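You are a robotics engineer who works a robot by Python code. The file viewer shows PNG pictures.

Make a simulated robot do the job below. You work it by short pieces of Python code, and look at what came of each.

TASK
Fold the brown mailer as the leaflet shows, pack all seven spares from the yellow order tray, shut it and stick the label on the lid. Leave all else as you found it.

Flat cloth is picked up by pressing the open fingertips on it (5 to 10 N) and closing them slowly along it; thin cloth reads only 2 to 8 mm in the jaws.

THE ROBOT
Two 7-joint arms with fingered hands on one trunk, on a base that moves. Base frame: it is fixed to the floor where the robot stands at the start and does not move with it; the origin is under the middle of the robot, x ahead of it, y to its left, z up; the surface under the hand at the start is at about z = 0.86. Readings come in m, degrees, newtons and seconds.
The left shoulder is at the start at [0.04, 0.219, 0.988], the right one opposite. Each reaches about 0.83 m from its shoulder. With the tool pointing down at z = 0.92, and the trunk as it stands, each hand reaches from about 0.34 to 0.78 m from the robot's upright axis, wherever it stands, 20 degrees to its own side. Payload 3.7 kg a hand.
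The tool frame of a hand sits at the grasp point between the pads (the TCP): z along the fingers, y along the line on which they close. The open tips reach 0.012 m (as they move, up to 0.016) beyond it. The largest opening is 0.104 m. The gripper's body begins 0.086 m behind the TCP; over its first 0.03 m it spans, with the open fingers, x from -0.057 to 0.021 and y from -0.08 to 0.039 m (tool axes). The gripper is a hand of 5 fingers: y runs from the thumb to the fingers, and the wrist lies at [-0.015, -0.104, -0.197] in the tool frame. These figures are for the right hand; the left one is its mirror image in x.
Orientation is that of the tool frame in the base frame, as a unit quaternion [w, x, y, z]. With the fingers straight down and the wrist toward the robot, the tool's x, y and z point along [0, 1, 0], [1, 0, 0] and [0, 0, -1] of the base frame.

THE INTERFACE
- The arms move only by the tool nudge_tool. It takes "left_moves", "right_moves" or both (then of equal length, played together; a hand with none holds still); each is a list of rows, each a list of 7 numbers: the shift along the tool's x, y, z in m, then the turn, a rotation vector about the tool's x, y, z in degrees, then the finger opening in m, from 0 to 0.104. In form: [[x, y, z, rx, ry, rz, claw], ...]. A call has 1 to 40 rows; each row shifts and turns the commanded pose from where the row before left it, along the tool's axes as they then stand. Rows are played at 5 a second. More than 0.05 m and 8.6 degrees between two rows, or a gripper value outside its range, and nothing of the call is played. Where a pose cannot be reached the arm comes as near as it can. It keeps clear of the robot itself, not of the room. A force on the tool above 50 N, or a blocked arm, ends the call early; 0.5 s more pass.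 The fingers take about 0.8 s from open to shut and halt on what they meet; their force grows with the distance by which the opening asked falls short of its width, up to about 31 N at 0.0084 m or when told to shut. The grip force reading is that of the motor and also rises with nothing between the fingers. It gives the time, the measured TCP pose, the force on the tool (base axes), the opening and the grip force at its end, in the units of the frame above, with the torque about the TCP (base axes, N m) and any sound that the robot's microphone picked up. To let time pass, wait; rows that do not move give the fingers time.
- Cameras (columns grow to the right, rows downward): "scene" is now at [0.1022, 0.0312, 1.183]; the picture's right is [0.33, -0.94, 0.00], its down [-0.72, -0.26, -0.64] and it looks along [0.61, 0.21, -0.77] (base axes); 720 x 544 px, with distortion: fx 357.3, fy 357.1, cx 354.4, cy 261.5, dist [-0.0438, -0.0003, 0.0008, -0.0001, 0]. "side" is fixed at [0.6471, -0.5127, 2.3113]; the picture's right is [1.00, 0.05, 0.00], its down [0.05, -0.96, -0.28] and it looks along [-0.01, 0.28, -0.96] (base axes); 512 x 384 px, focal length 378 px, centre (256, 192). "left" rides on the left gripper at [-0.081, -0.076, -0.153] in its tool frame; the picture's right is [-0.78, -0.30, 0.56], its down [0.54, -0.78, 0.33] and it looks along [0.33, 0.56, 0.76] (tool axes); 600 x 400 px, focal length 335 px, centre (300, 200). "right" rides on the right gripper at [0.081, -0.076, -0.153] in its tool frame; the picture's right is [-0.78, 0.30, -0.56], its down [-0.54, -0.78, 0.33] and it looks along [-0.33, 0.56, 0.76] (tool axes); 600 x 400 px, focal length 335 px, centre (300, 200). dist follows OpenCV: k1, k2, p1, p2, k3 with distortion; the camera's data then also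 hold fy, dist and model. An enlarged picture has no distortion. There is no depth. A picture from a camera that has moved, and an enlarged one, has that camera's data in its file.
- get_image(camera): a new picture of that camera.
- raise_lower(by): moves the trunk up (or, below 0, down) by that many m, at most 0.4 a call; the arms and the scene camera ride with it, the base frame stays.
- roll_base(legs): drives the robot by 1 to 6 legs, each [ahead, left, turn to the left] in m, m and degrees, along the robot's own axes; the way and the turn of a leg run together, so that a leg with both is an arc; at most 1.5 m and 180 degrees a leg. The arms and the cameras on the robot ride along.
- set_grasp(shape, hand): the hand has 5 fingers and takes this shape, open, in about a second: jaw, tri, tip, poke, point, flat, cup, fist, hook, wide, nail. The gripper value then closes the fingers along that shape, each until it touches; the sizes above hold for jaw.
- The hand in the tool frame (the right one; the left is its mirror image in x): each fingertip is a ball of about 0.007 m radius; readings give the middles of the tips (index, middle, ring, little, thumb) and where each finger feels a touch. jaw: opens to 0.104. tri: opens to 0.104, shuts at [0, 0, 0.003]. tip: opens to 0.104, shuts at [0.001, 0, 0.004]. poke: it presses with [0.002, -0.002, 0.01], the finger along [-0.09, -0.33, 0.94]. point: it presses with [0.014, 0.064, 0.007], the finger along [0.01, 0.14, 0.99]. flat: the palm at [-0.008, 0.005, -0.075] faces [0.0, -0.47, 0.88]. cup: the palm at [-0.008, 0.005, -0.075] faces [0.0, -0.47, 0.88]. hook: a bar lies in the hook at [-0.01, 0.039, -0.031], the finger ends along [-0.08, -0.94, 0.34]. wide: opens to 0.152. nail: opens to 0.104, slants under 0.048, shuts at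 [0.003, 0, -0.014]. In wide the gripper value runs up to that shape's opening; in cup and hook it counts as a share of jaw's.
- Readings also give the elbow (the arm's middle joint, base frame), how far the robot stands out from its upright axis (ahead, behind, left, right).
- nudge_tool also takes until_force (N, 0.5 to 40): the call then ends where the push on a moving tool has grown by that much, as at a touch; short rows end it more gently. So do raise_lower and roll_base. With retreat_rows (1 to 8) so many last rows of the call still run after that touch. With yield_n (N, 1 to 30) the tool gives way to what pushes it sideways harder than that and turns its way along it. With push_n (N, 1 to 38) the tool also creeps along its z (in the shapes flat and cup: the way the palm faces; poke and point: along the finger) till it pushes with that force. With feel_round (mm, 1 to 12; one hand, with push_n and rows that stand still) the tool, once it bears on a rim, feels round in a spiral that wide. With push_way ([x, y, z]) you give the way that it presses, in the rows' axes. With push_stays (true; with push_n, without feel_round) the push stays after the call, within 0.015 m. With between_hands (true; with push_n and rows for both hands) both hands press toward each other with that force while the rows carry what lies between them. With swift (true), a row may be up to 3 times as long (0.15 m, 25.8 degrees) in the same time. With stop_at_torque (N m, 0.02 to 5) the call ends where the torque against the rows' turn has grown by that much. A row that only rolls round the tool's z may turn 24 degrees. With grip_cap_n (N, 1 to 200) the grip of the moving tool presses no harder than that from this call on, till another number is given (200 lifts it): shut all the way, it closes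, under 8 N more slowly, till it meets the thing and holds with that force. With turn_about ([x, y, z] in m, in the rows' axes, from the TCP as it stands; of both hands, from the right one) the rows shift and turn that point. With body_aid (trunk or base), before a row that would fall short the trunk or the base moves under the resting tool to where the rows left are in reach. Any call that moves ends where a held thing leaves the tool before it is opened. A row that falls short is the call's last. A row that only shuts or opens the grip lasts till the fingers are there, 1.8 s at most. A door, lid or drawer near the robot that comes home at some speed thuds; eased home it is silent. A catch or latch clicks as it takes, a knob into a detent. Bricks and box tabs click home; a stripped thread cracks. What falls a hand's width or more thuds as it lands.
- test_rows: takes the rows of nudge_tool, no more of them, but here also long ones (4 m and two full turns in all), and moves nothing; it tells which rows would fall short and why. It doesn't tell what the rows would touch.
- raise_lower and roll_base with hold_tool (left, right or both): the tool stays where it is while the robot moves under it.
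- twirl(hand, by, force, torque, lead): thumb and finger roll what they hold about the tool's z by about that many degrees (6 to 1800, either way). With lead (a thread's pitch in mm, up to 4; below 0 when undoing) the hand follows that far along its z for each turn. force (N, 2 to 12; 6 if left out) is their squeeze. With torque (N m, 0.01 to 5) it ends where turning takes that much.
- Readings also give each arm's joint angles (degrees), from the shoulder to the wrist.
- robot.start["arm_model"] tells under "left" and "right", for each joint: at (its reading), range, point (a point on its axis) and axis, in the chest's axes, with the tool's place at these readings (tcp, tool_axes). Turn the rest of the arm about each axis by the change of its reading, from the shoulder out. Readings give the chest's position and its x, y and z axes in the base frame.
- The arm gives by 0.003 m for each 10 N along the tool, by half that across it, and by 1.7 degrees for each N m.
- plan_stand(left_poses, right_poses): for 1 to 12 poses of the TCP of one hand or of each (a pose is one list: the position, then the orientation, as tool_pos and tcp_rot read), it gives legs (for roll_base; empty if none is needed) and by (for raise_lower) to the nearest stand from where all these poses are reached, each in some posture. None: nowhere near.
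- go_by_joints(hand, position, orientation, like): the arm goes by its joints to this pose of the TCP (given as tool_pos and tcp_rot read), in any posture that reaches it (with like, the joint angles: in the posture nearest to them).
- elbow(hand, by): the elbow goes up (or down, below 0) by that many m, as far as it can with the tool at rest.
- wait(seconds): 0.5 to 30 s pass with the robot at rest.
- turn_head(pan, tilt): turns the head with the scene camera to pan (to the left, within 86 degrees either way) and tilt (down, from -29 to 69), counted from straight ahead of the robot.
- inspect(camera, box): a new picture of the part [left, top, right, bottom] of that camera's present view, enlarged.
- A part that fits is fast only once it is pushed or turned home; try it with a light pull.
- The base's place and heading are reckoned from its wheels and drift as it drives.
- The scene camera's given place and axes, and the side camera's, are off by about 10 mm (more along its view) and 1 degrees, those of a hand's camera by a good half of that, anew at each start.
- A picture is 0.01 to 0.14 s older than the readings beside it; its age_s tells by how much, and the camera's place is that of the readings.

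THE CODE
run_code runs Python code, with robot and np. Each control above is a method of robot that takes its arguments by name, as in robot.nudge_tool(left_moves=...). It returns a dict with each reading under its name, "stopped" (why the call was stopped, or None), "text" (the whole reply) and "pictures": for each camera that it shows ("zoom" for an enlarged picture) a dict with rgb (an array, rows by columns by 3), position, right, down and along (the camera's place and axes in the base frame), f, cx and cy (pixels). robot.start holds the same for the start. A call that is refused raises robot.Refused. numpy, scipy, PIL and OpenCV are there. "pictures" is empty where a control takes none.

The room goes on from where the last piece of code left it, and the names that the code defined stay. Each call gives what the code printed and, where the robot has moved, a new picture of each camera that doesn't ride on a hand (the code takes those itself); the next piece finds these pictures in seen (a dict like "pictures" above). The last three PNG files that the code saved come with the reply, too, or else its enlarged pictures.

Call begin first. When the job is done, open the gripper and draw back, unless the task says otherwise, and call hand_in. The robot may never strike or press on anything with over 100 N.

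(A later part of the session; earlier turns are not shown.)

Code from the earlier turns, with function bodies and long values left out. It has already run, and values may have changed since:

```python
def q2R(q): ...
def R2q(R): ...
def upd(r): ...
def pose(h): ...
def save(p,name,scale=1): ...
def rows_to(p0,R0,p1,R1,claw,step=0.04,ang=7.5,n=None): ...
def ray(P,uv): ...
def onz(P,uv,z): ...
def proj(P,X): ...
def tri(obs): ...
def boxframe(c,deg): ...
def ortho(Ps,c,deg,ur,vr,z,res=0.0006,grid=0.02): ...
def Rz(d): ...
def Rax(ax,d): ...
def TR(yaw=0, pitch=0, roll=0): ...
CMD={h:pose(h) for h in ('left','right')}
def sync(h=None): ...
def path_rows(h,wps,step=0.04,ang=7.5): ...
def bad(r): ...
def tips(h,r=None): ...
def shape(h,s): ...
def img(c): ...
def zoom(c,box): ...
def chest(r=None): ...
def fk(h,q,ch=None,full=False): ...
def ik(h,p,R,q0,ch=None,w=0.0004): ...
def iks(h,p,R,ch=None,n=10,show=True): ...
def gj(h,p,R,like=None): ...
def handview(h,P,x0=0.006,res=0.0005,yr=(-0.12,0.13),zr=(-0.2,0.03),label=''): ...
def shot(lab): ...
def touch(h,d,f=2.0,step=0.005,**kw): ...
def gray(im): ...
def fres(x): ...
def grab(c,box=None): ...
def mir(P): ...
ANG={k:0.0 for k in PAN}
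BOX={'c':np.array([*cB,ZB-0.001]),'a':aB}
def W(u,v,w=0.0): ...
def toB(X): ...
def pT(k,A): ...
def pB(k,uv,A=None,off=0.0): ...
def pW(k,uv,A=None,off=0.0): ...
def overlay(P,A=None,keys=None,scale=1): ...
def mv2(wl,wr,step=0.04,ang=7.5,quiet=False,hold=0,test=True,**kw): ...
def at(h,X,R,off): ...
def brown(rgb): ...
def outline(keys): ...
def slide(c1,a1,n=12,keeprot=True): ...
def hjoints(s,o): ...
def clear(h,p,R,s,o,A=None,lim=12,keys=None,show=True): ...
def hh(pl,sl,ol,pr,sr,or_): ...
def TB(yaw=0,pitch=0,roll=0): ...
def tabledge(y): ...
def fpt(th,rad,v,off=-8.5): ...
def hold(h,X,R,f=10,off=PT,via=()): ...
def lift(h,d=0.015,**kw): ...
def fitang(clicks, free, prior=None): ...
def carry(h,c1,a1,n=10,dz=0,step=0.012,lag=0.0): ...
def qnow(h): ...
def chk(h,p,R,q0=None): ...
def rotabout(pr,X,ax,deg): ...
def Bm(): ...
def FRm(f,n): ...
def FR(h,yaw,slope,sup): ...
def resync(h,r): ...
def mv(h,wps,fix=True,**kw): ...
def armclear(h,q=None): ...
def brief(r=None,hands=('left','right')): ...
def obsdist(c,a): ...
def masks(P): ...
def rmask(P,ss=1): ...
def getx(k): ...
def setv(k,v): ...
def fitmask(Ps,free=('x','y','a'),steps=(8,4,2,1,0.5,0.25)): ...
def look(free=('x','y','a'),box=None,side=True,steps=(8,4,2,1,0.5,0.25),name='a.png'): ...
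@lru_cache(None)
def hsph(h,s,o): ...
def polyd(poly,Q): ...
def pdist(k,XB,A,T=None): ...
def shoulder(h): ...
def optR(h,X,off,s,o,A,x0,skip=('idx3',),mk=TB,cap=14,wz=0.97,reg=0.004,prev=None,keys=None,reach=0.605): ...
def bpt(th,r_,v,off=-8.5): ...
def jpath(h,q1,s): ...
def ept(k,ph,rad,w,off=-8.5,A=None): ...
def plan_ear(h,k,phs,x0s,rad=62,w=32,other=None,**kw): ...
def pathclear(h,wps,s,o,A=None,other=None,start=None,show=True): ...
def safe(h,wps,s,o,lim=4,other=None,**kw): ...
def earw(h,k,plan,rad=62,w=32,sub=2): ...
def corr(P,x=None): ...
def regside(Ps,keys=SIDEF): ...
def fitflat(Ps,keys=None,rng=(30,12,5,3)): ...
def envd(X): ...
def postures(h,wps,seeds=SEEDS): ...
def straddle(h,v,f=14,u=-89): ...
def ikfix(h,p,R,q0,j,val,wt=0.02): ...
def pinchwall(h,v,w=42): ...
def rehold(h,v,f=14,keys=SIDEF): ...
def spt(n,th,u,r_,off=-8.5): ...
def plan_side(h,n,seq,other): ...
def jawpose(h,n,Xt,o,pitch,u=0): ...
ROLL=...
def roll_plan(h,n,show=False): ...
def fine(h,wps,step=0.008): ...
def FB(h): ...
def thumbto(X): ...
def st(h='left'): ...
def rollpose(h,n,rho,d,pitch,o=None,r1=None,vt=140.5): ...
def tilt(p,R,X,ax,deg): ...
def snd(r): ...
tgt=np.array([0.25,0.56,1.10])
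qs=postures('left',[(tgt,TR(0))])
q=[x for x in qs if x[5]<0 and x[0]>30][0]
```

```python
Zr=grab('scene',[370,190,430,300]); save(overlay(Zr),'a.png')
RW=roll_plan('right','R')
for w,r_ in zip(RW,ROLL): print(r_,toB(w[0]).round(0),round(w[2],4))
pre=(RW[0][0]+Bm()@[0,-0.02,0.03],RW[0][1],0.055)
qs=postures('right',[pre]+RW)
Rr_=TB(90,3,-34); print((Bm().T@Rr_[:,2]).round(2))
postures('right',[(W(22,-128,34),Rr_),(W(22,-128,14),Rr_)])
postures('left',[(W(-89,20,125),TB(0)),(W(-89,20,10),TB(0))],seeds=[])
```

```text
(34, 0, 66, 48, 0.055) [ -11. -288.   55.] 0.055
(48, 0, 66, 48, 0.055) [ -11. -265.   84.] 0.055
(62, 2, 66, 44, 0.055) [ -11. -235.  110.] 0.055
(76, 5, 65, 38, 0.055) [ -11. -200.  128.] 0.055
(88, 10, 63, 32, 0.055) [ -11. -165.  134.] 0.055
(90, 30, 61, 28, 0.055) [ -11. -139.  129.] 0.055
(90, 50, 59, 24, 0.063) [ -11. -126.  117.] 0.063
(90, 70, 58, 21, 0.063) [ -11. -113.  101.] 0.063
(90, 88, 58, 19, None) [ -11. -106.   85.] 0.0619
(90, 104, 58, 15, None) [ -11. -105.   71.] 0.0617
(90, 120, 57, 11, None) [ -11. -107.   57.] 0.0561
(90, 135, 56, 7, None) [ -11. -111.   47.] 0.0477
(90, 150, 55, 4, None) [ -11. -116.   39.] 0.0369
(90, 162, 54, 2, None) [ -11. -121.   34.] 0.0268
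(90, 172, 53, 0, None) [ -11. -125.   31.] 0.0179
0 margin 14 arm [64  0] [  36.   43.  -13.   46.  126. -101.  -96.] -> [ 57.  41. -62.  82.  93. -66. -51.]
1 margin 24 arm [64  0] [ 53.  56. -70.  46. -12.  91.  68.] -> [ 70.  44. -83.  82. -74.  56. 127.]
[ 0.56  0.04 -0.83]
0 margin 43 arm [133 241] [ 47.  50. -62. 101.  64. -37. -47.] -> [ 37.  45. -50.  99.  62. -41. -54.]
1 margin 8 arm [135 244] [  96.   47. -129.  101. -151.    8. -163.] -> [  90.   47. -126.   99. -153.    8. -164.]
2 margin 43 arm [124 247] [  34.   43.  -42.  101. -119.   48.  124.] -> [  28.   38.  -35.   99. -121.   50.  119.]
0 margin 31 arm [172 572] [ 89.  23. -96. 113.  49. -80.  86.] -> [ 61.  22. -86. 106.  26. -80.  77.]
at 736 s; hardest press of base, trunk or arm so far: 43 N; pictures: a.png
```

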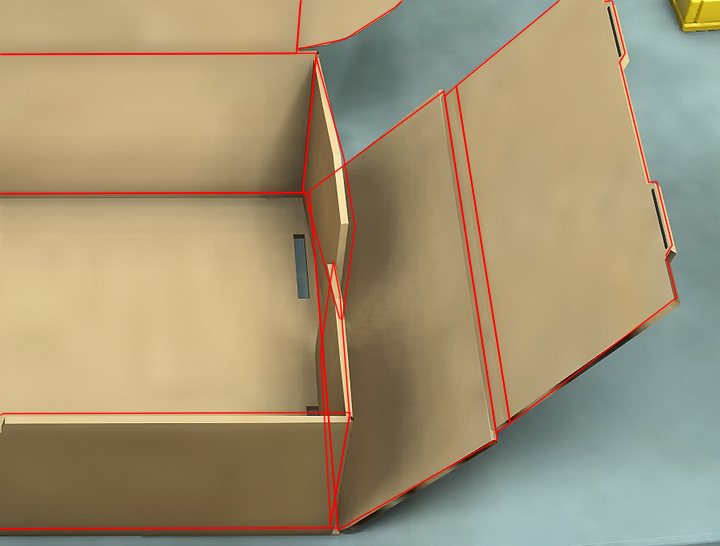

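```python
def rp2(th,rho,d,yaw,pitch,o,u=0):
    A={**ANG,'sideR':th,'rimR':rho/2,'inR':rho/2}; Xt=pW('inR',(u,-(217+d)),A,-8.3)[0]
    return (*at('right',Xt,TB(yaw,pitch),(-0.011,0.0066+0.5*o,0.004)),o)
R0=[rp2(42,6,66,55,48,0.055),rp2(52,4,66,58,46,0.055),rp2(64,3,66,66,42,0.055),rp2(77,5,65,76,37,0.055),rp2(88,10,63,85,32,0.055)]+RW[5:]
for seed in ([53,56,-70,46,-12,91,68],[45,60,-55,80,-35,70,80],[60,50,-60,90,100,-70,-60]):
    q=np.array(seed,float); print('seed',seed)
    for w in R0:
        q,e,m=ik('right',w[0],w[1],q); print('  ',q.round(0),round(e,3),round(m),armclear('right',q))
C,Rr,Nn=hsph('right','jaw',0.055)
for w,(th,rho) in zip(R0,((42,6),(52,4),(64,3),(77,5),(88,10))):
    A={**ANG,'sideR':th,'rimR':rho/2,'inR':rho/2}; X=w[0]+C@w[1].T; D=pdist('inR',toB(X),A)-Rr*1000; print(th,D.min().round(1),Nn[D.argmin()],(envd(X)-Rr*1000).min().round(0))
```

```text
seed [53, 56, -70, 46, -12, 91, 68]
   [ 16.  74. -46.  96.  15.  32.  47.] 0.0 48 (95, 147)
   [ 21.  74. -47.  98.   6.  30.  58.] 0.0 46 (116, 153)
   [ 36.  73. -56.  97. -12.  34.  77.] 0.0 47 (146, 147)
   [ 52.  68. -65.  92. -26.  43.  92.] 0.0 52 (178, 146)
   [ 62.  61. -71.  87. -35.  51.  99.] 0.0 57 (200, 157)
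   [ 67.  55. -74.  83. -40.  55. 102.] 0.0 60 (209, 176)
   [ 68.  53. -77.  84. -45.  53. 106.] 0.0 60 (209, 191)
   [ 69.  51. -78.  84. -49.  51. 109.] 0.0 60 (203, 201)
   [ 68.  49. -79.  83. -52.  50. 111.] 0.0 61 (192, 206)
   [ 69.  47. -80.  83. -57.  51. 115.] 0.0 57 (189, 211)
   [ 69.  46. -81.  82. -62.  51. 118.] 0.0 54 (186, 215)
   [ 69.  45. -82.  82. -67.  52. 122.] 0.0 50 (185, 219)
   [ 69.  44. -82.  82. -70.  54. 124.] 0.0 48 (183, 221)
   [ 69.  44. -83.  82. -72.  55. 125.] 0.0 47 (182, 221)
   [ 70.  44. -83.  82. -74.  56. 127.] 0.0 45 (183, 223)
seed [45, 60, -55, 80, -35, 70, 80]
   [ 16.  74. -46.  96.  15.  32.  47.] 0.0 48 (95, 147)
   [ 21.  74. -47.  98.   6.  30.  58.] 0.0 46 (116, 153)
   [ 36.  73. -56.  97. -12.  34.  77.] 0.0 47 (146, 147)
   [ 52.  68. -65.  92. -26.  43.  92.] 0.0 52 (178, 146)
   [ 62.  61. -71.  87. -35.  51.  99.] 0.0 57 (200, 157)
   [ 67.  55. -74.  83. -40.  55. 102.] 0.0 60 (209, 176)
   [ 68.  53. -77.  84. -45.  53. 106.] 0.0 60 (209, 191)
   [ 69.  51. -78.  84. -49.  51. 109.] 0.0 60 (203, 201)
   [ 68.  49. -79.  83. -52.  50. 111.] 0.0 61 (192, 206)
   [ 69.  47. -80.  83. -57.  51. 115.] 0.0 57 (189, 211)
   [ 69.  46. -81.  82. -62.  51. 118.] 0.0 54 (186, 215)
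   [ 69.  45. -82.  82. -67.  52. 122.] 0.0 50 (185, 219)
   [ 69.  44. -82.  82. -70.  54. 124.] 0.0 48 (183, 221)
   [ 69.  44. -83.  82. -72.  55. 125.] 0.0 47 (182, 221)
   [ 70.  44. -83.  82. -74.  56. 127.] 0.0 45 (183, 223)
seed [60, 50, -60, 90, 100, -70, -60]
   [ -2.  30.  17.  96. 106. -59. -73.] 0.0 48 (95, 147)
   [  2.  29.  17.  98. 101. -63. -67.] 0.0 46 (115, 153)
   [  9.  35.   9.  97. 103. -66. -63.] 0.0 47 (136, 147)
   [ 20.  41.  -4.  92. 106. -70. -62.] 0.0 45 (152, 146)
   [ 33.  42. -19.  87. 109. -73. -63.] 0.0 42 (163, 157)
   [ 41.  41. -29.  83. 109. -74. -64.] 0.0 41 (168, 178)
   [ 44.  41. -34.  84. 106. -72. -61.] 0.0 43 (170, 194)
   [ 45.  40. -38.  84. 103. -70. -60.] 0.0 45 (168, 205)
   [ 46.  39. -41.  83. 101. -69. -60.] 0.0 46 (162, 210)
   [ 48.  40. -46.  83.  99. -67. -58.] 0.0 48 (164, 215)
   [ 50.  40. -50.  82.  98. -67. -56.] 0.0 48 (167, 218)
   [ 53.  40. -55.  82.  96. -66. -54.] 0.0 49 (170, 221)
   [ 54.  40. -58.  82.  94. -66. -53.] 0.0 49 (172, 222)
   [ 56.  40. -60.  82.  94. -66. -52.] 0.0 49 (173, 222)
   [ 57.  41. -62.  82.  93. -66. -51.] 0.0 49 (177, 223)
42 -6.8 idx3 45.0
52 -7.0 idx3 63.0
64 -5.8 idx3 83.0
77 -3.4 idx3 100.0
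88 -0.7 idx3 108.0
at 736 s; hardest press of base, trunk or arm so far: 43 N; pictures: none, as the robot has not moved
```

```python
mv('left',[(np.array([0.27,0.40,1.06]),TR(-4),0.055),(W(-89,30,140),TB(0),0.055)],quiet=True)
straddle('left',30,f=13)
pre=(R0[0][0]+Bm()@[-0.03,-0.04,0.06],R0[0][1])
q,e,m=ik('right',*pre,np.array([-2,30,17,96,106,-59,-73.])); print(q.round(0),e,m,armclear('right',q))
if jpath('right',q,('jaw',0.055))>30:
    gj('right',*pre,like=q)
    safe('right',[(R0[0][0]+Bm()@[0,-0.02,0.0],R0[0][1],0.055)],'jaw',0.055)
save(overlay(grab('scene',[220,150,560,330])),'a.png')
```

```text
left hold [0.1, 2.3, 14.0] [-51.5129  40.5649   7.6367]
[ -4.  31.  29. 104. 105. -68. -63.] 3.6616735926196335e-05 39.807271874280715 (163, 186)
joint path: env 105 arm 163 box 40
t 747.4 stopped: None
  right [0.3147, -0.0725, 1.0003] y [0.42 0.52 0.75] z [ 0.47  0.58 -0.67] F [0.7, -0.7, -0.2] open 0.0603 gf 0.1 J [-11.3, 42.4, 22.7, 104.3, 118.2, -55.0, -68.6] el [-0.0979, -0.2282, 0.9963]
  > left_touch: [[-0.0095, 0.0368, 0.012], [0.0075, 0.0346, 0.0117], -, -, -]
   armclear [(163, 187)]
path [(26, 'inR', 'idx3')]
t 748.5 stopped: None
  right [0.3434, -0.0534, 0.9417] y [0.43 0.51 0.74] z [ 0.47  0.57 -0.67] F [0.6, 0.4, -1.1] open 0.0539 gf 0.1 J [-4.3, 37.6, 13.6, 94.3, 116.2, -54.5, -76.8] el [-0.0761, -0.2023, 0.9754]
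  > left_touch: [[-0.0093, 0.0359, 0.012], [0.0076, 0.0341, 0.0125], -, -, -]
   armclear [(98, 142)]
resync right 3.2 0.6
at 750 s; hardest press of base, trunk or arm so far: 43 N; pictures: scene, side, a.png
```

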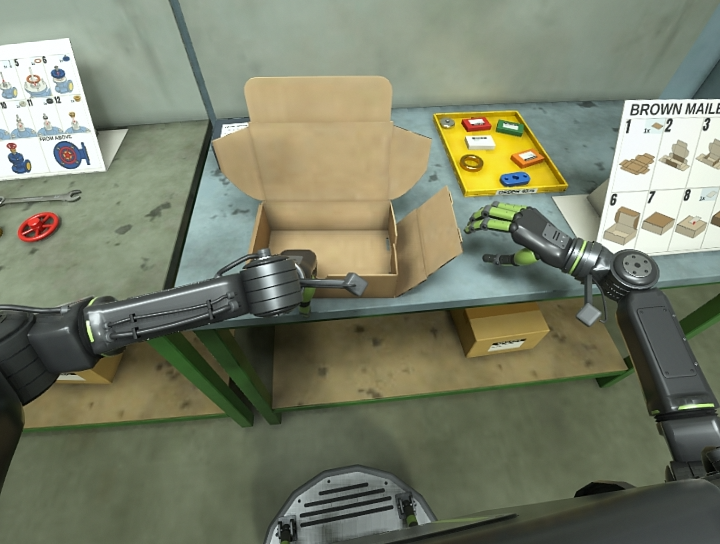

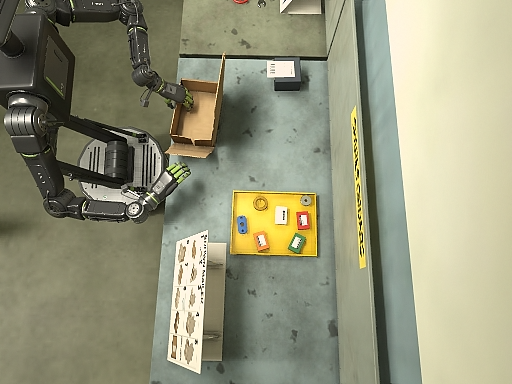

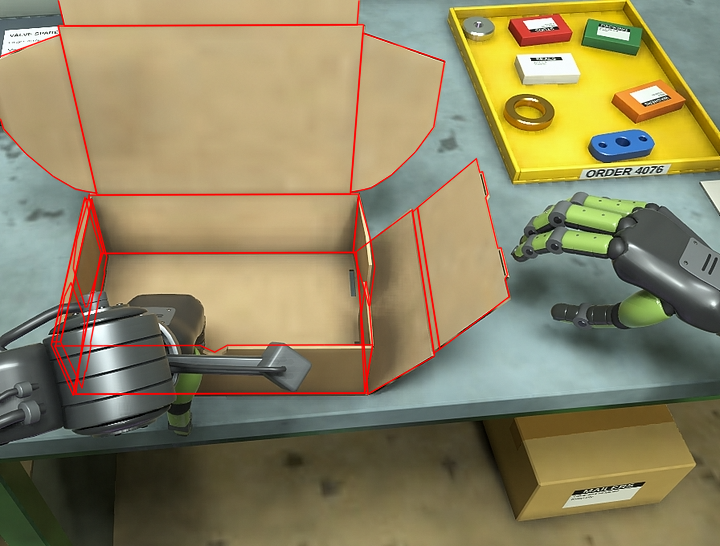

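```python
for i,w in enumerate(R0[:7]):
    r=mv('right',fine('right',[w],step=0.012),quiet=True,fix=False); print(i,end=' '); st('right'); snd(r)
    if np.linalg.norm(FB('right'))>6 or r['stopped']: break
brief()
save(overlay(grab('scene',[220,130,560,330]),{**ANG,'sideR':90,'rimR':25,'inR':25}),'a.png'); save(grab('right'),'b.png',scale=1.5)
```

```text
resync right 3.2 0.5
0 t 750.6 F [-0.3  0.4 -1. ] M [-0.01  0.01  0.04] o 0.0538 gf 0.1 mid [   4. -245.  102.] th [ -33. -279.   50.] touch [] None
1 t 751.5 F [-0.9  0.5 -0.6] M [0.04 0.03 0.01] o 0.0537 gf 0.1 mid [   0. -227.  119.] th [ -36. -264.   68.] touch [] None
2 t 752.6 F [ 0.9  0.1 -0.6] M [ 0.   -0.02  0.01] o 0.0537 gf 0.0 mid [   1. -200.  135.] th [ -32. -244.   87.] touch [] None
3 t 754.4 F [ 0.  -0.3 -0.1] M [0.01 0.01 0.  ] o 0.054 gf 0.1 mid [   0. -167.  146.] th [ -24. -220.  103.] touch [1, 0, 0, 0, 0] None
4 t 755.5 F [-0.5 -1.2 -0.4] M [ 0.   -0.01 -0.04] o 0.0545 gf 0.1 mid [   1. -131.  148.] th [ -16. -190.  110.] touch [0, 1, 0, 0, 0] None
5 t 756.6 F [ 1.3 -2.1  0.2] M [ 0.02 -0.02 -0.02] o 0.0535 gf 0.1 mid [   1. -104.  141.] th [ -11. -167.  107.] touch [1, 0, 0, 0, 0] None
6 t 757.5 F [ 0.1 -1.9  0.1] M [ 0.1  -0.02  0.03] o 0.0619 gf 0.0 mid [ -1. -86. 129.] th [ -11. -157.   97.] touch [1, 0, 0, 0, 0] None
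t 757.5 stopped: None
  left [0.3076, 0.259, 0.8735] y [ 1.   -0.07  0.02] z [ 0.02  0.   -1.  ] F [-2.3, 0.2, 12.9] open 0.0551 gf 0.1 J [61.0, 23.9, -86.7, 107.1, 25.0, -79.2, 76.7] el [0.1175, 0.5626, 1.0817]
  right [0.3702, 0.1014, 0.979] y [0.07 0.91 0.41] z [ 0.04  0.41 -0.91] F [0.0, -1.9, 0.1] open 0.0619 gf 0.0 J [39.8, 36.9, -25.6, 84.5, 99.9, -76.5, -60.4] el [0.1001, -0.1722, 1.0406]
  > left_touch: [-, [0.0088, 0.0355, 0.012], -, -, -]
  > right_touch: [[0.0103, 0.0435, 0.0107], -, -, -, -]
   armclear [(173, 580), (159, 196)]
at 757 s; hardest press of base, trunk or arm so far: 43 N; pictures: scene, side, a.png, b.png
```

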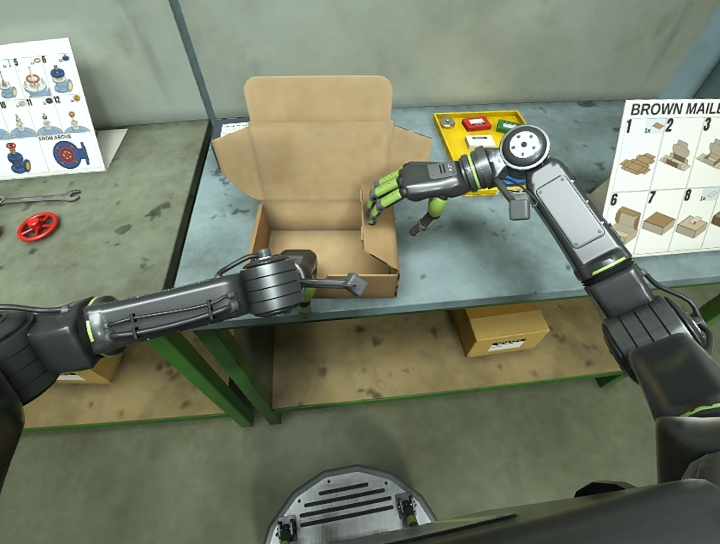

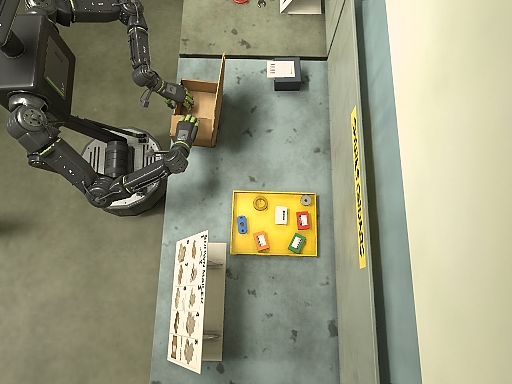

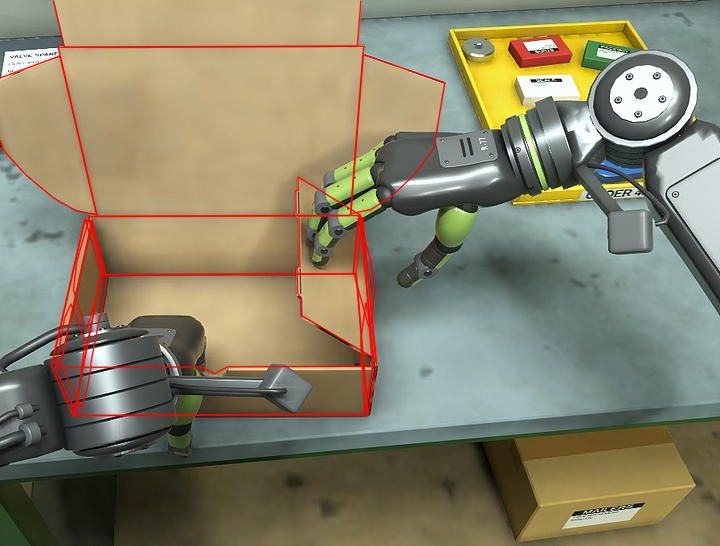

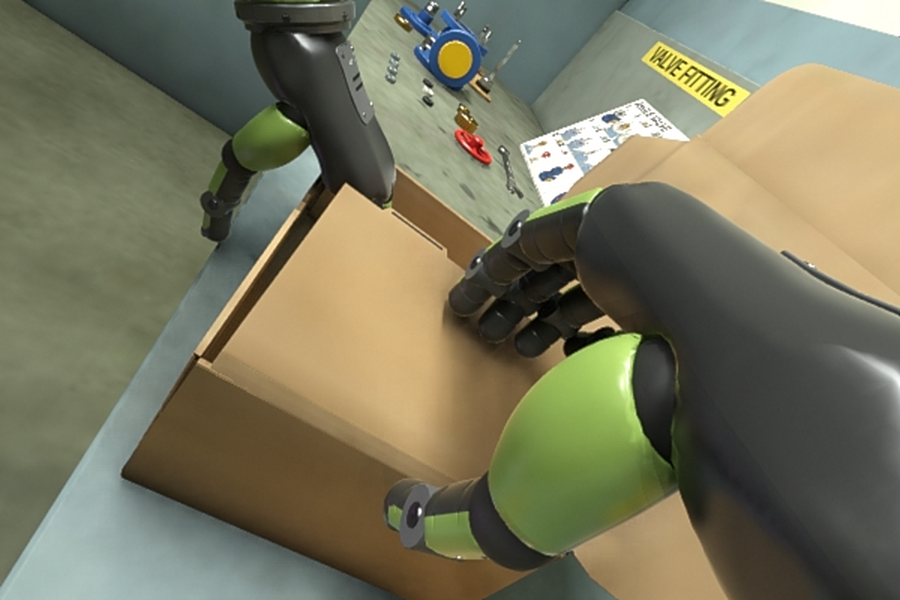

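```python
ANG.update(sideR=90)
seq=[RW[7],RW[8],RW[9]]+[rollpose('right','R',rho,57,pit,vt=141) for rho,pit in ((113,13),(122,11),(131,9),(140,7))]
for i,w in enumerate(seq):
    r=mv('right',fine('right',[w],step=0.008),quiet=True,fix=False,hold=1,grip_cap_n=8); print(i,end=' '); st('right'); snd(r)
    if np.linalg.norm(FB('right'))>6 or r['stopped']: break
save(grab('scene',[370,245,410,285]),'a.png'); save(grab('right'),'b.png',scale=1.5)
```

```text
0 t 758.6 F [-0.3  0.2  3.2] M [0.05 0.02 0.  ] o 0.0631 gf 0.1 mid [ -0. -73. 110.] th [ -10. -146.   83.] touch [1, 1, 0, 0, 0] None
1 t 759.9 F [-0.3 -0.2  1.9] M [ 0.05 -0.05 -0.03] o 0.0612 gf 0.0 mid [ -2. -69.  94.] th [ -12. -142.   69.] touch [0, 1, 0, 0, 0] None
2 t 760.8 F [0.8 0.2 0.8] M [ 0.07 -0.   -0.04] o 0.0616 gf 0.0 mid [  0. -65.  77.] th [ -10. -140.   56.] touch [0, 1, 0, 0, 0] None
3 t 761.7 F [-0.3  1.1  1.6] M [0.08 0.04 0.04] o 0.06 gf 0.1 mid [  0. -67.  67.] th [ -11. -140.   50.] touch [0, 1, 0, 0, 0] None
4 t 762.6 F [0.3 0.5 2.2] M [ 0.04 -0.03  0.03] o 0.0566 gf 0.2 mid [ -1. -72.  58.] th [ -12. -141.   44.] touch [1, 1, 0, 0, 0] None
5 t 763.5 F [0.3 0.5 2.1] M [ 0.05 -0.02  0.03] o 0.0524 gf 0.3 mid [ -1. -75.  50.] th [ -12. -142.   40.] touch [1, 1, 0, 0, 0] None
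6 t 764.4 F [-0.4  0.1  2.1] M [ 0.   -0.02  0.02] o 0.0449 gf 3.9 mid [  2. -80.  43.] th [ -10. -139.   38.] touch [1, 1, 0, 0, 1] None
at 764 s; hardest press of base, trunk or arm so far: 43 N; pictures: scene, side, a.png, b.png
```

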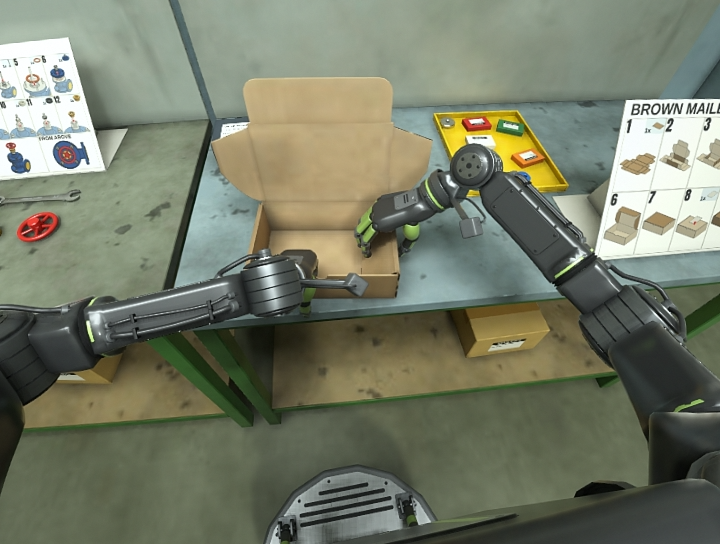

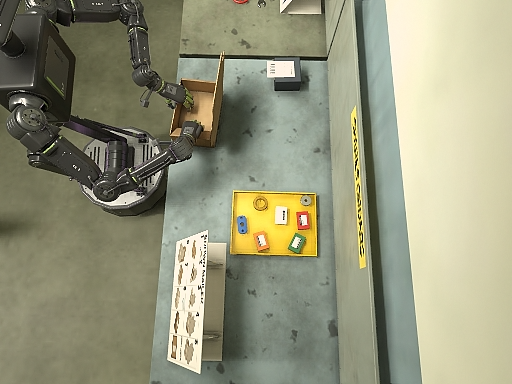

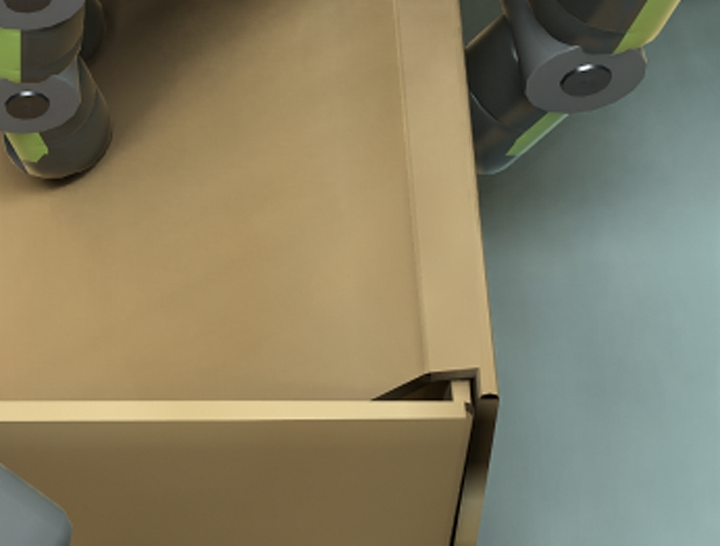

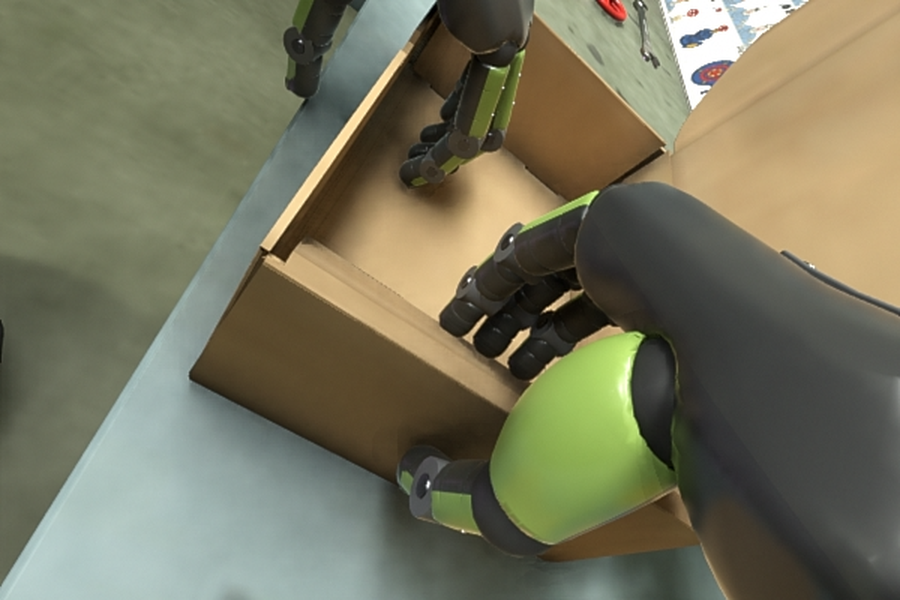

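```python
seq=[rollpose('right','R',rho,54,pit,r1=92,vt=140) for rho,pit in ((148,5),(156,3),(164,1),(171,0))]
heard=''
for i,w in enumerate(seq):
    r=mv('right',fine('right',[w],step=0.008),quiet=True,fix=False,hold=3,grip_cap_n=12); print(i,round(w[2],4),end=' '); st('right'); snd(r)
    if np.linalg.norm(FB('right'))>8 or r['stopped'] or 'click' in r['text']: break
save(grab('scene',[370,245,410,285]),'a.png'); save(grab('right'),'b.png',scale=1.5)
```

```text
0 0.0376 t 765.7 F [-0.4 -2.1  3.1] M [-0.03 -0.01 -0.01] o 0.0361 gf 2.4 mid [  0. -88.  39.] th [ -11. -138.   33.] touch [1, 1, 0, 0, 1] None
1 0.0314 t 767.1 F [-0.3 -1.7  3. ] M [-0.01 -0.02 -0.01] o 0.0307 gf 2.3 mid [  1. -92.  33.] th [ -11. -136.   32.] touch [1, 1, 0, 0, 1] None
2 0.0247 t 768.6 F [ 0.4 -3.1  2.6] M [0. 0. 0.] o 0.0262 gf 9.7 mid [   1. -100.   29.] th [ -10. -137.   30.] touch [1, 1, 1, 0, 1] None
3 0.0184 t 769.9 F [-1.4  1.6  7.8] M [ 0.05 -0.02  0.07] o 0.0237 gf 11.8 mid [   1. -101.   28.] th [ -10. -137.   31.] touch [1, 1, 1, 0, 1] None
at 770 s; hardest press of base, trunk or arm so far: 43 N; pictures: scene, side, a.png, b.png
```

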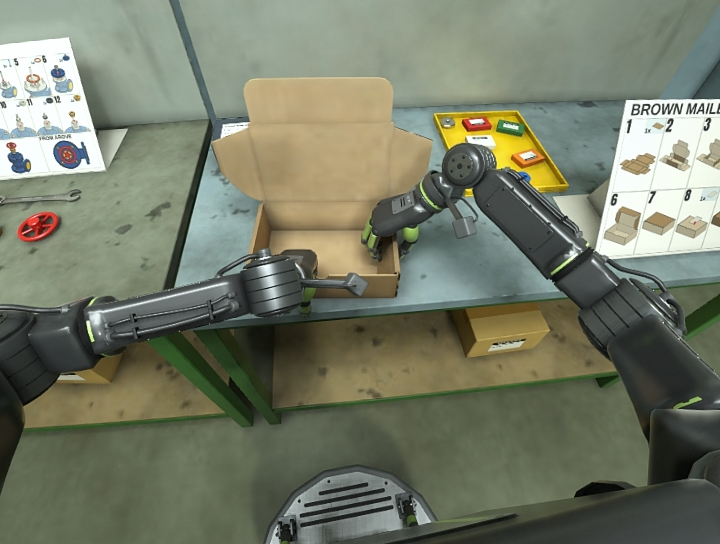

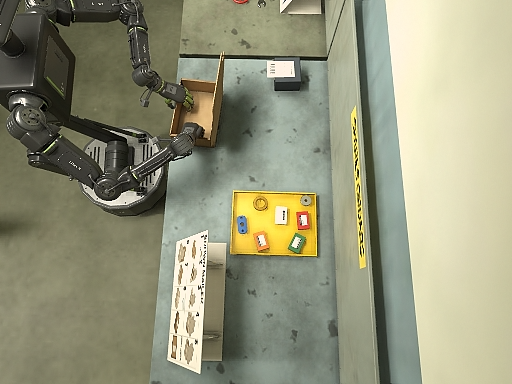

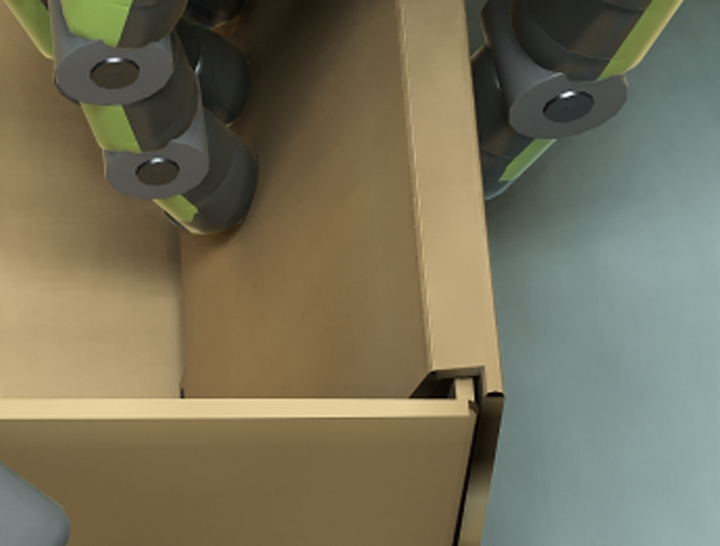

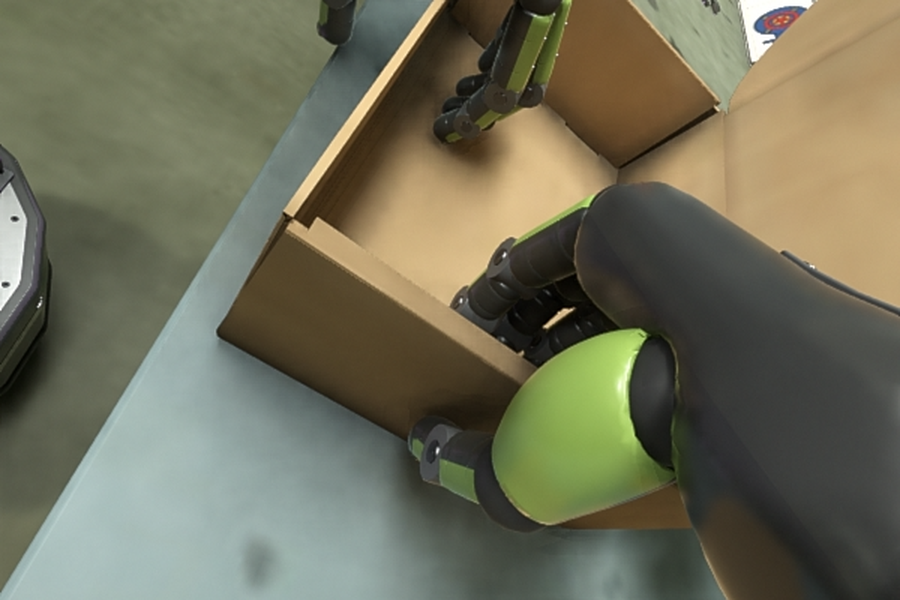

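```python
r=mv('right',[(CMD['right'][0]+Bm()@[0,0,0.005],None)],quiet=True,fix=False,hold=2,grip_cap_n=12); st('right'); snd(r)
for cap,o in ((20,0.012),(28,0.006)):
    r=mv('right',[(None,None,o)],quiet=True,fix=False,hold=4,grip_cap_n=cap); st('right'); snd(r)
    if r['right_opening']<0.019: break
save(grab('scene',[370,245,410,285]),'a.png')
```

```text
t 771.0 F [1.3 2.8 0. ] M [ 0.07 -0.01  0.04] o 0.0228 gf 11.9 mid [  -1. -104.   28.] th [ -11. -138.   30.] touch [1, 1, 1, 0, 1] None
t 772.8 F [ 0.5  0.8 -0.4] M [0.02 0.01 0.11] o 0.0193 gf 19.7 mid [  -1. -105.   31.] th [ -11. -138.   30.] touch [1, 1, 1, 0, 1] None
t 774.1 F [ 0.1 -3.8  0.1] M [-0.    0.01  0.07] o 0.0146 gf 27.7 mid [  -0. -111.   30.] th [ -10. -137.   30.] touch [1, 1, 1, 0, 1] None
at 774 s; hardest press of base, trunk or arm so far: 43 N; pictures: scene, side, a.png
```

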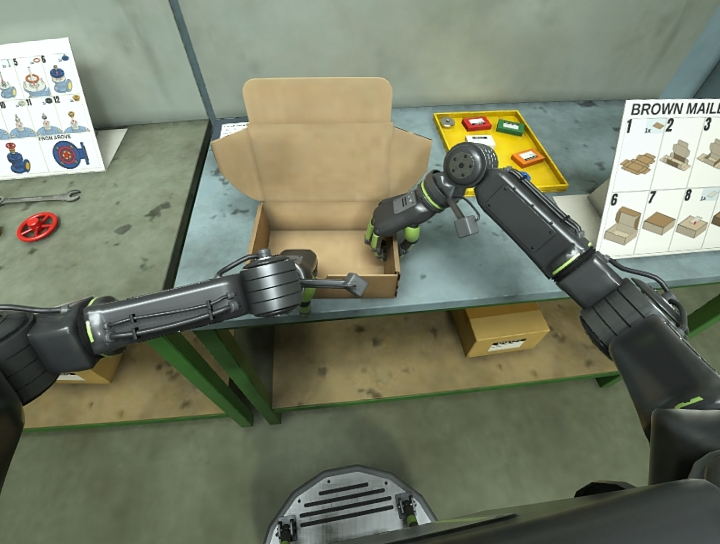

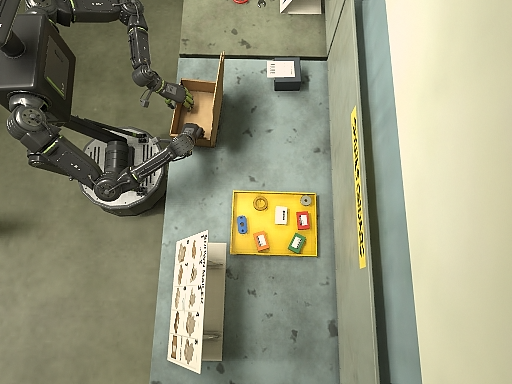

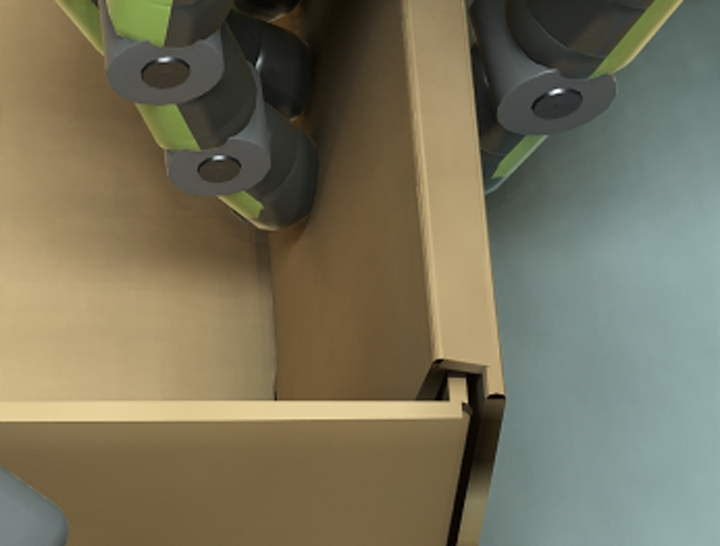

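```python
r=mv('right',[(CMD['right'][0]+Bm()@[0,-0.003,0.0],None,0.0)],quiet=True,fix=False,hold=5,grip_cap_n=31); st('right'); snd(r)
if 'click' not in r['text']:
    r=mv('right',[(CMD['right'][0]+Bm()@[0,-0.002,0.0],None,0.0)],quiet=True,fix=False,hold=5); st('right'); snd(r)
save(grab('scene',[370,245,410,285]),'a.png')
```

```text
t 777.4 F [-0.1 -2.   0.8] M [-0.07  0.08  0.16] o 0.0095 gf 31.0 mid [   1. -115.   31.] th [ -10. -134.   31.] touch [1, 1, 1, 1, 1] None
t 778.9 F [-0.6  1.2 -0.4] M [-0.02  0.04  0.13] o 0.0082 gf 30.6 mid [   2. -118.   30.] th [ -10. -136.   31.] touch [1, 1, 1, 1, 1] None
at 779 s; hardest press of base, trunk or arm so far: 43 N; pictures: scene, side, a.png
```

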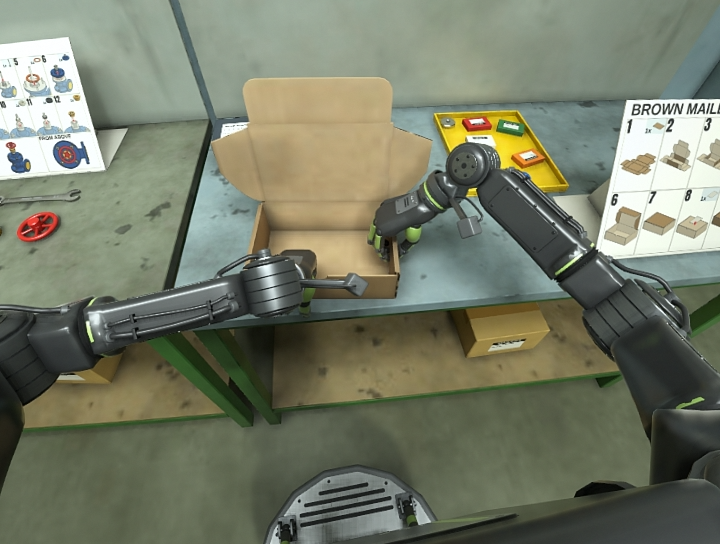

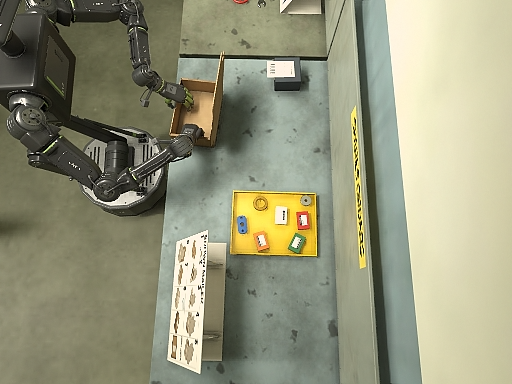

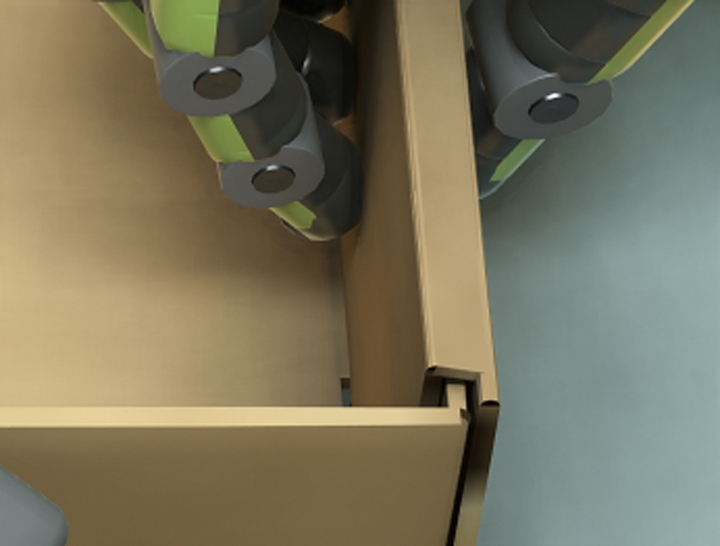

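```python
r=mv('right',[(None,None,0.0)],quiet=True,fix=False,hold=3,grip_cap_n=4); st('right'); snd(r); h=r['text']
if 'click' not in h:
    r=mv('right',[(CMD['right'][0]+[0,0,-0.008],None,0.0)],step=0.003,quiet=True,fix=False,hold=2); st('right'); snd(r); h=r['text']
save(grab('scene',[370,245,410,285]),'a.png'); save(grab('right'),'b.png',scale=1.5)
```

```text
t 780.2 F [-0.4  1.5  0.2] M [-0.01 -0.    0.04] o 0.0093 gf 4.4 mid [  -0. -116.   29.] th [ -12. -138.   31.] touch [1, 1, 0, 1, 1] None
   >> ['heard: click, click']
at 780 s; hardest press of base, trunk or arm so far: 43 N; pictures: scene, side, a.png, b.png
```

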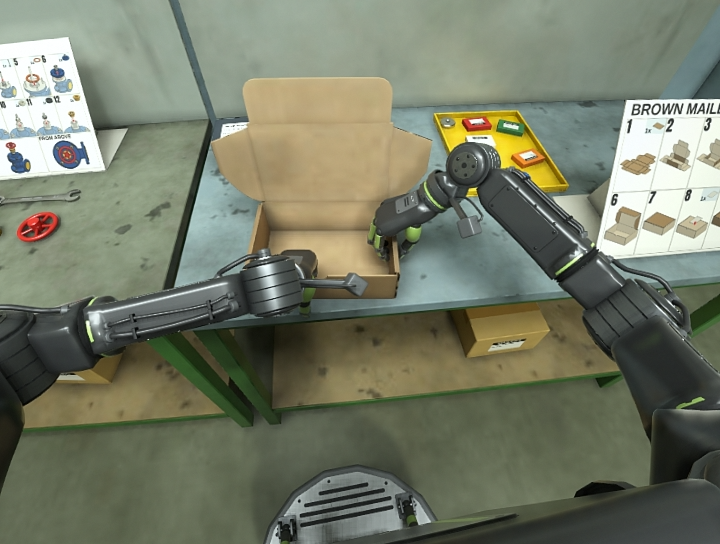

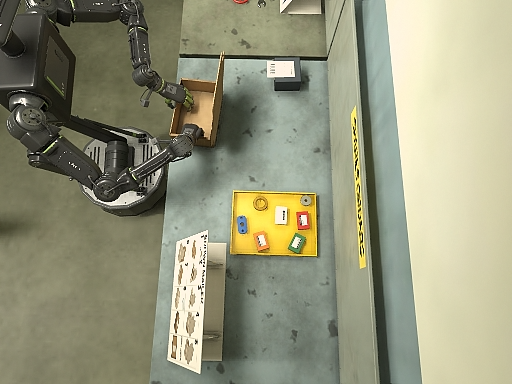

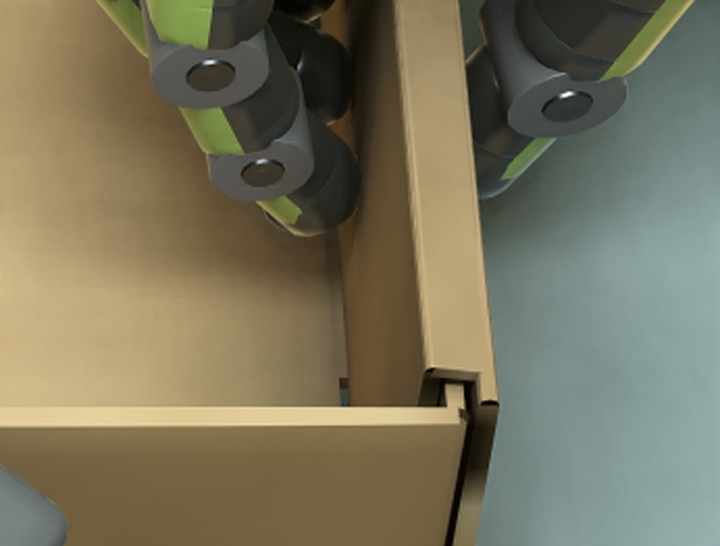

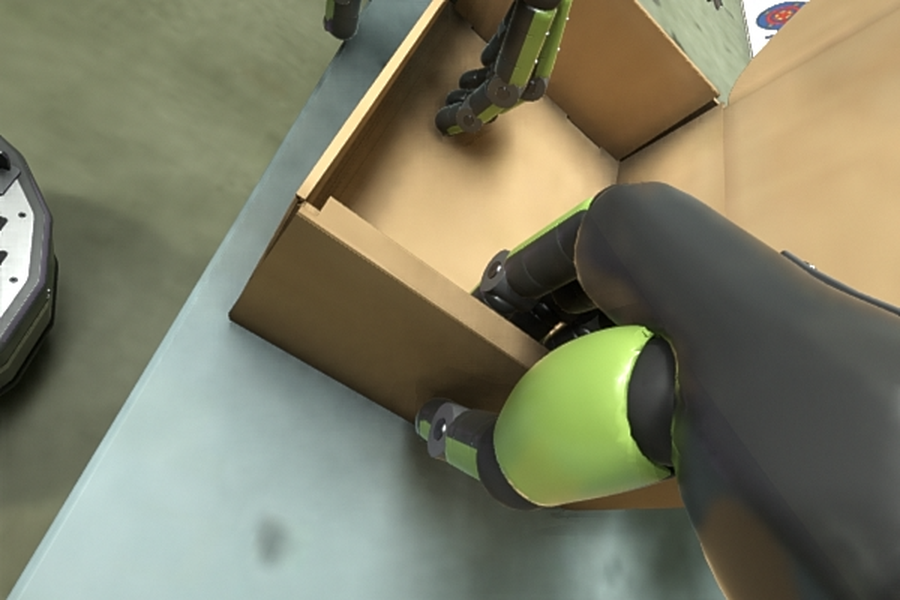

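```python
ANG.update(sideR=90,rimR=90,inR=90,ebR=90,efR=90,ebL=90,efL=90)
r=mv('right',[(None,None,0.05)],quiet=True,fix=False,hold=2); snd(r); sync('right')
p,R=CMD['right']; r=mv('right',[(p+[0,0,0.10],R,0.05),(np.array([0.33,-0.05,1.06]),TR(50),0.05)],quiet=True); snd(r)
lift('left',0.03,fix=False); sync('left'); p,R=CMD['left']
r=mv('left',[(p+[0,0,0.10],R,0.05),(np.array([0.24,0.50,1.07]),TR(0),0.05)],quiet=True); snd(r); brief()
P=look(free=('x','y','a','back','lid','front'),name='a.png',side=False); print(BOX['c'],BOX['a'])
Zt=grab('side',[222,182,330,264]); save(Zt,'b.png',scale=1.6); print(Zt['rgb'].shape)
save(grab('scene',[240,190,410,305]),'c.png')
```

```text
>> ['heard: click, click']
resync left 8.6 1.1
t 787.3 stopped: None
  left [0.2382, 0.5002, 1.0703] y [ 1. -0. -0.] z [-0.  0. -1.] F [0.2, 0.3, 0.5] open 0.0501 gf 0.1 J [71.1, 71.7, -59.3, 132.9, 64.6, -81.1, 53.6] el [-0.0454, 0.7383, 1.2018]
  right [0.3308, -0.0487, 1.0616] y [0.64 0.77 0.  ] z [ 0. -0. -1.] F [-0.8, -0.1, 0.5] open 0.0496 gf 0.0 J [42.2, 62.8, -21.8, 108.0, 85.7, -81.8, -13.7] el [0.0491, -0.2724, 1.1277]
   armclear [(378, 852), (280, 248)]
{'x': 390.5, 'y': 224.2, 'a': -4.4, 'back': 87.0, 'lid': -1.2, 'front': 83.7}
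[0.3905 0.2243 0.8627] -4.3999999999999995
(384, 512, 3)
at 787 s; hardest press of base, trunk or arm so far: 43 N; pictures: scene, side, a.png, b.png, c.png
```

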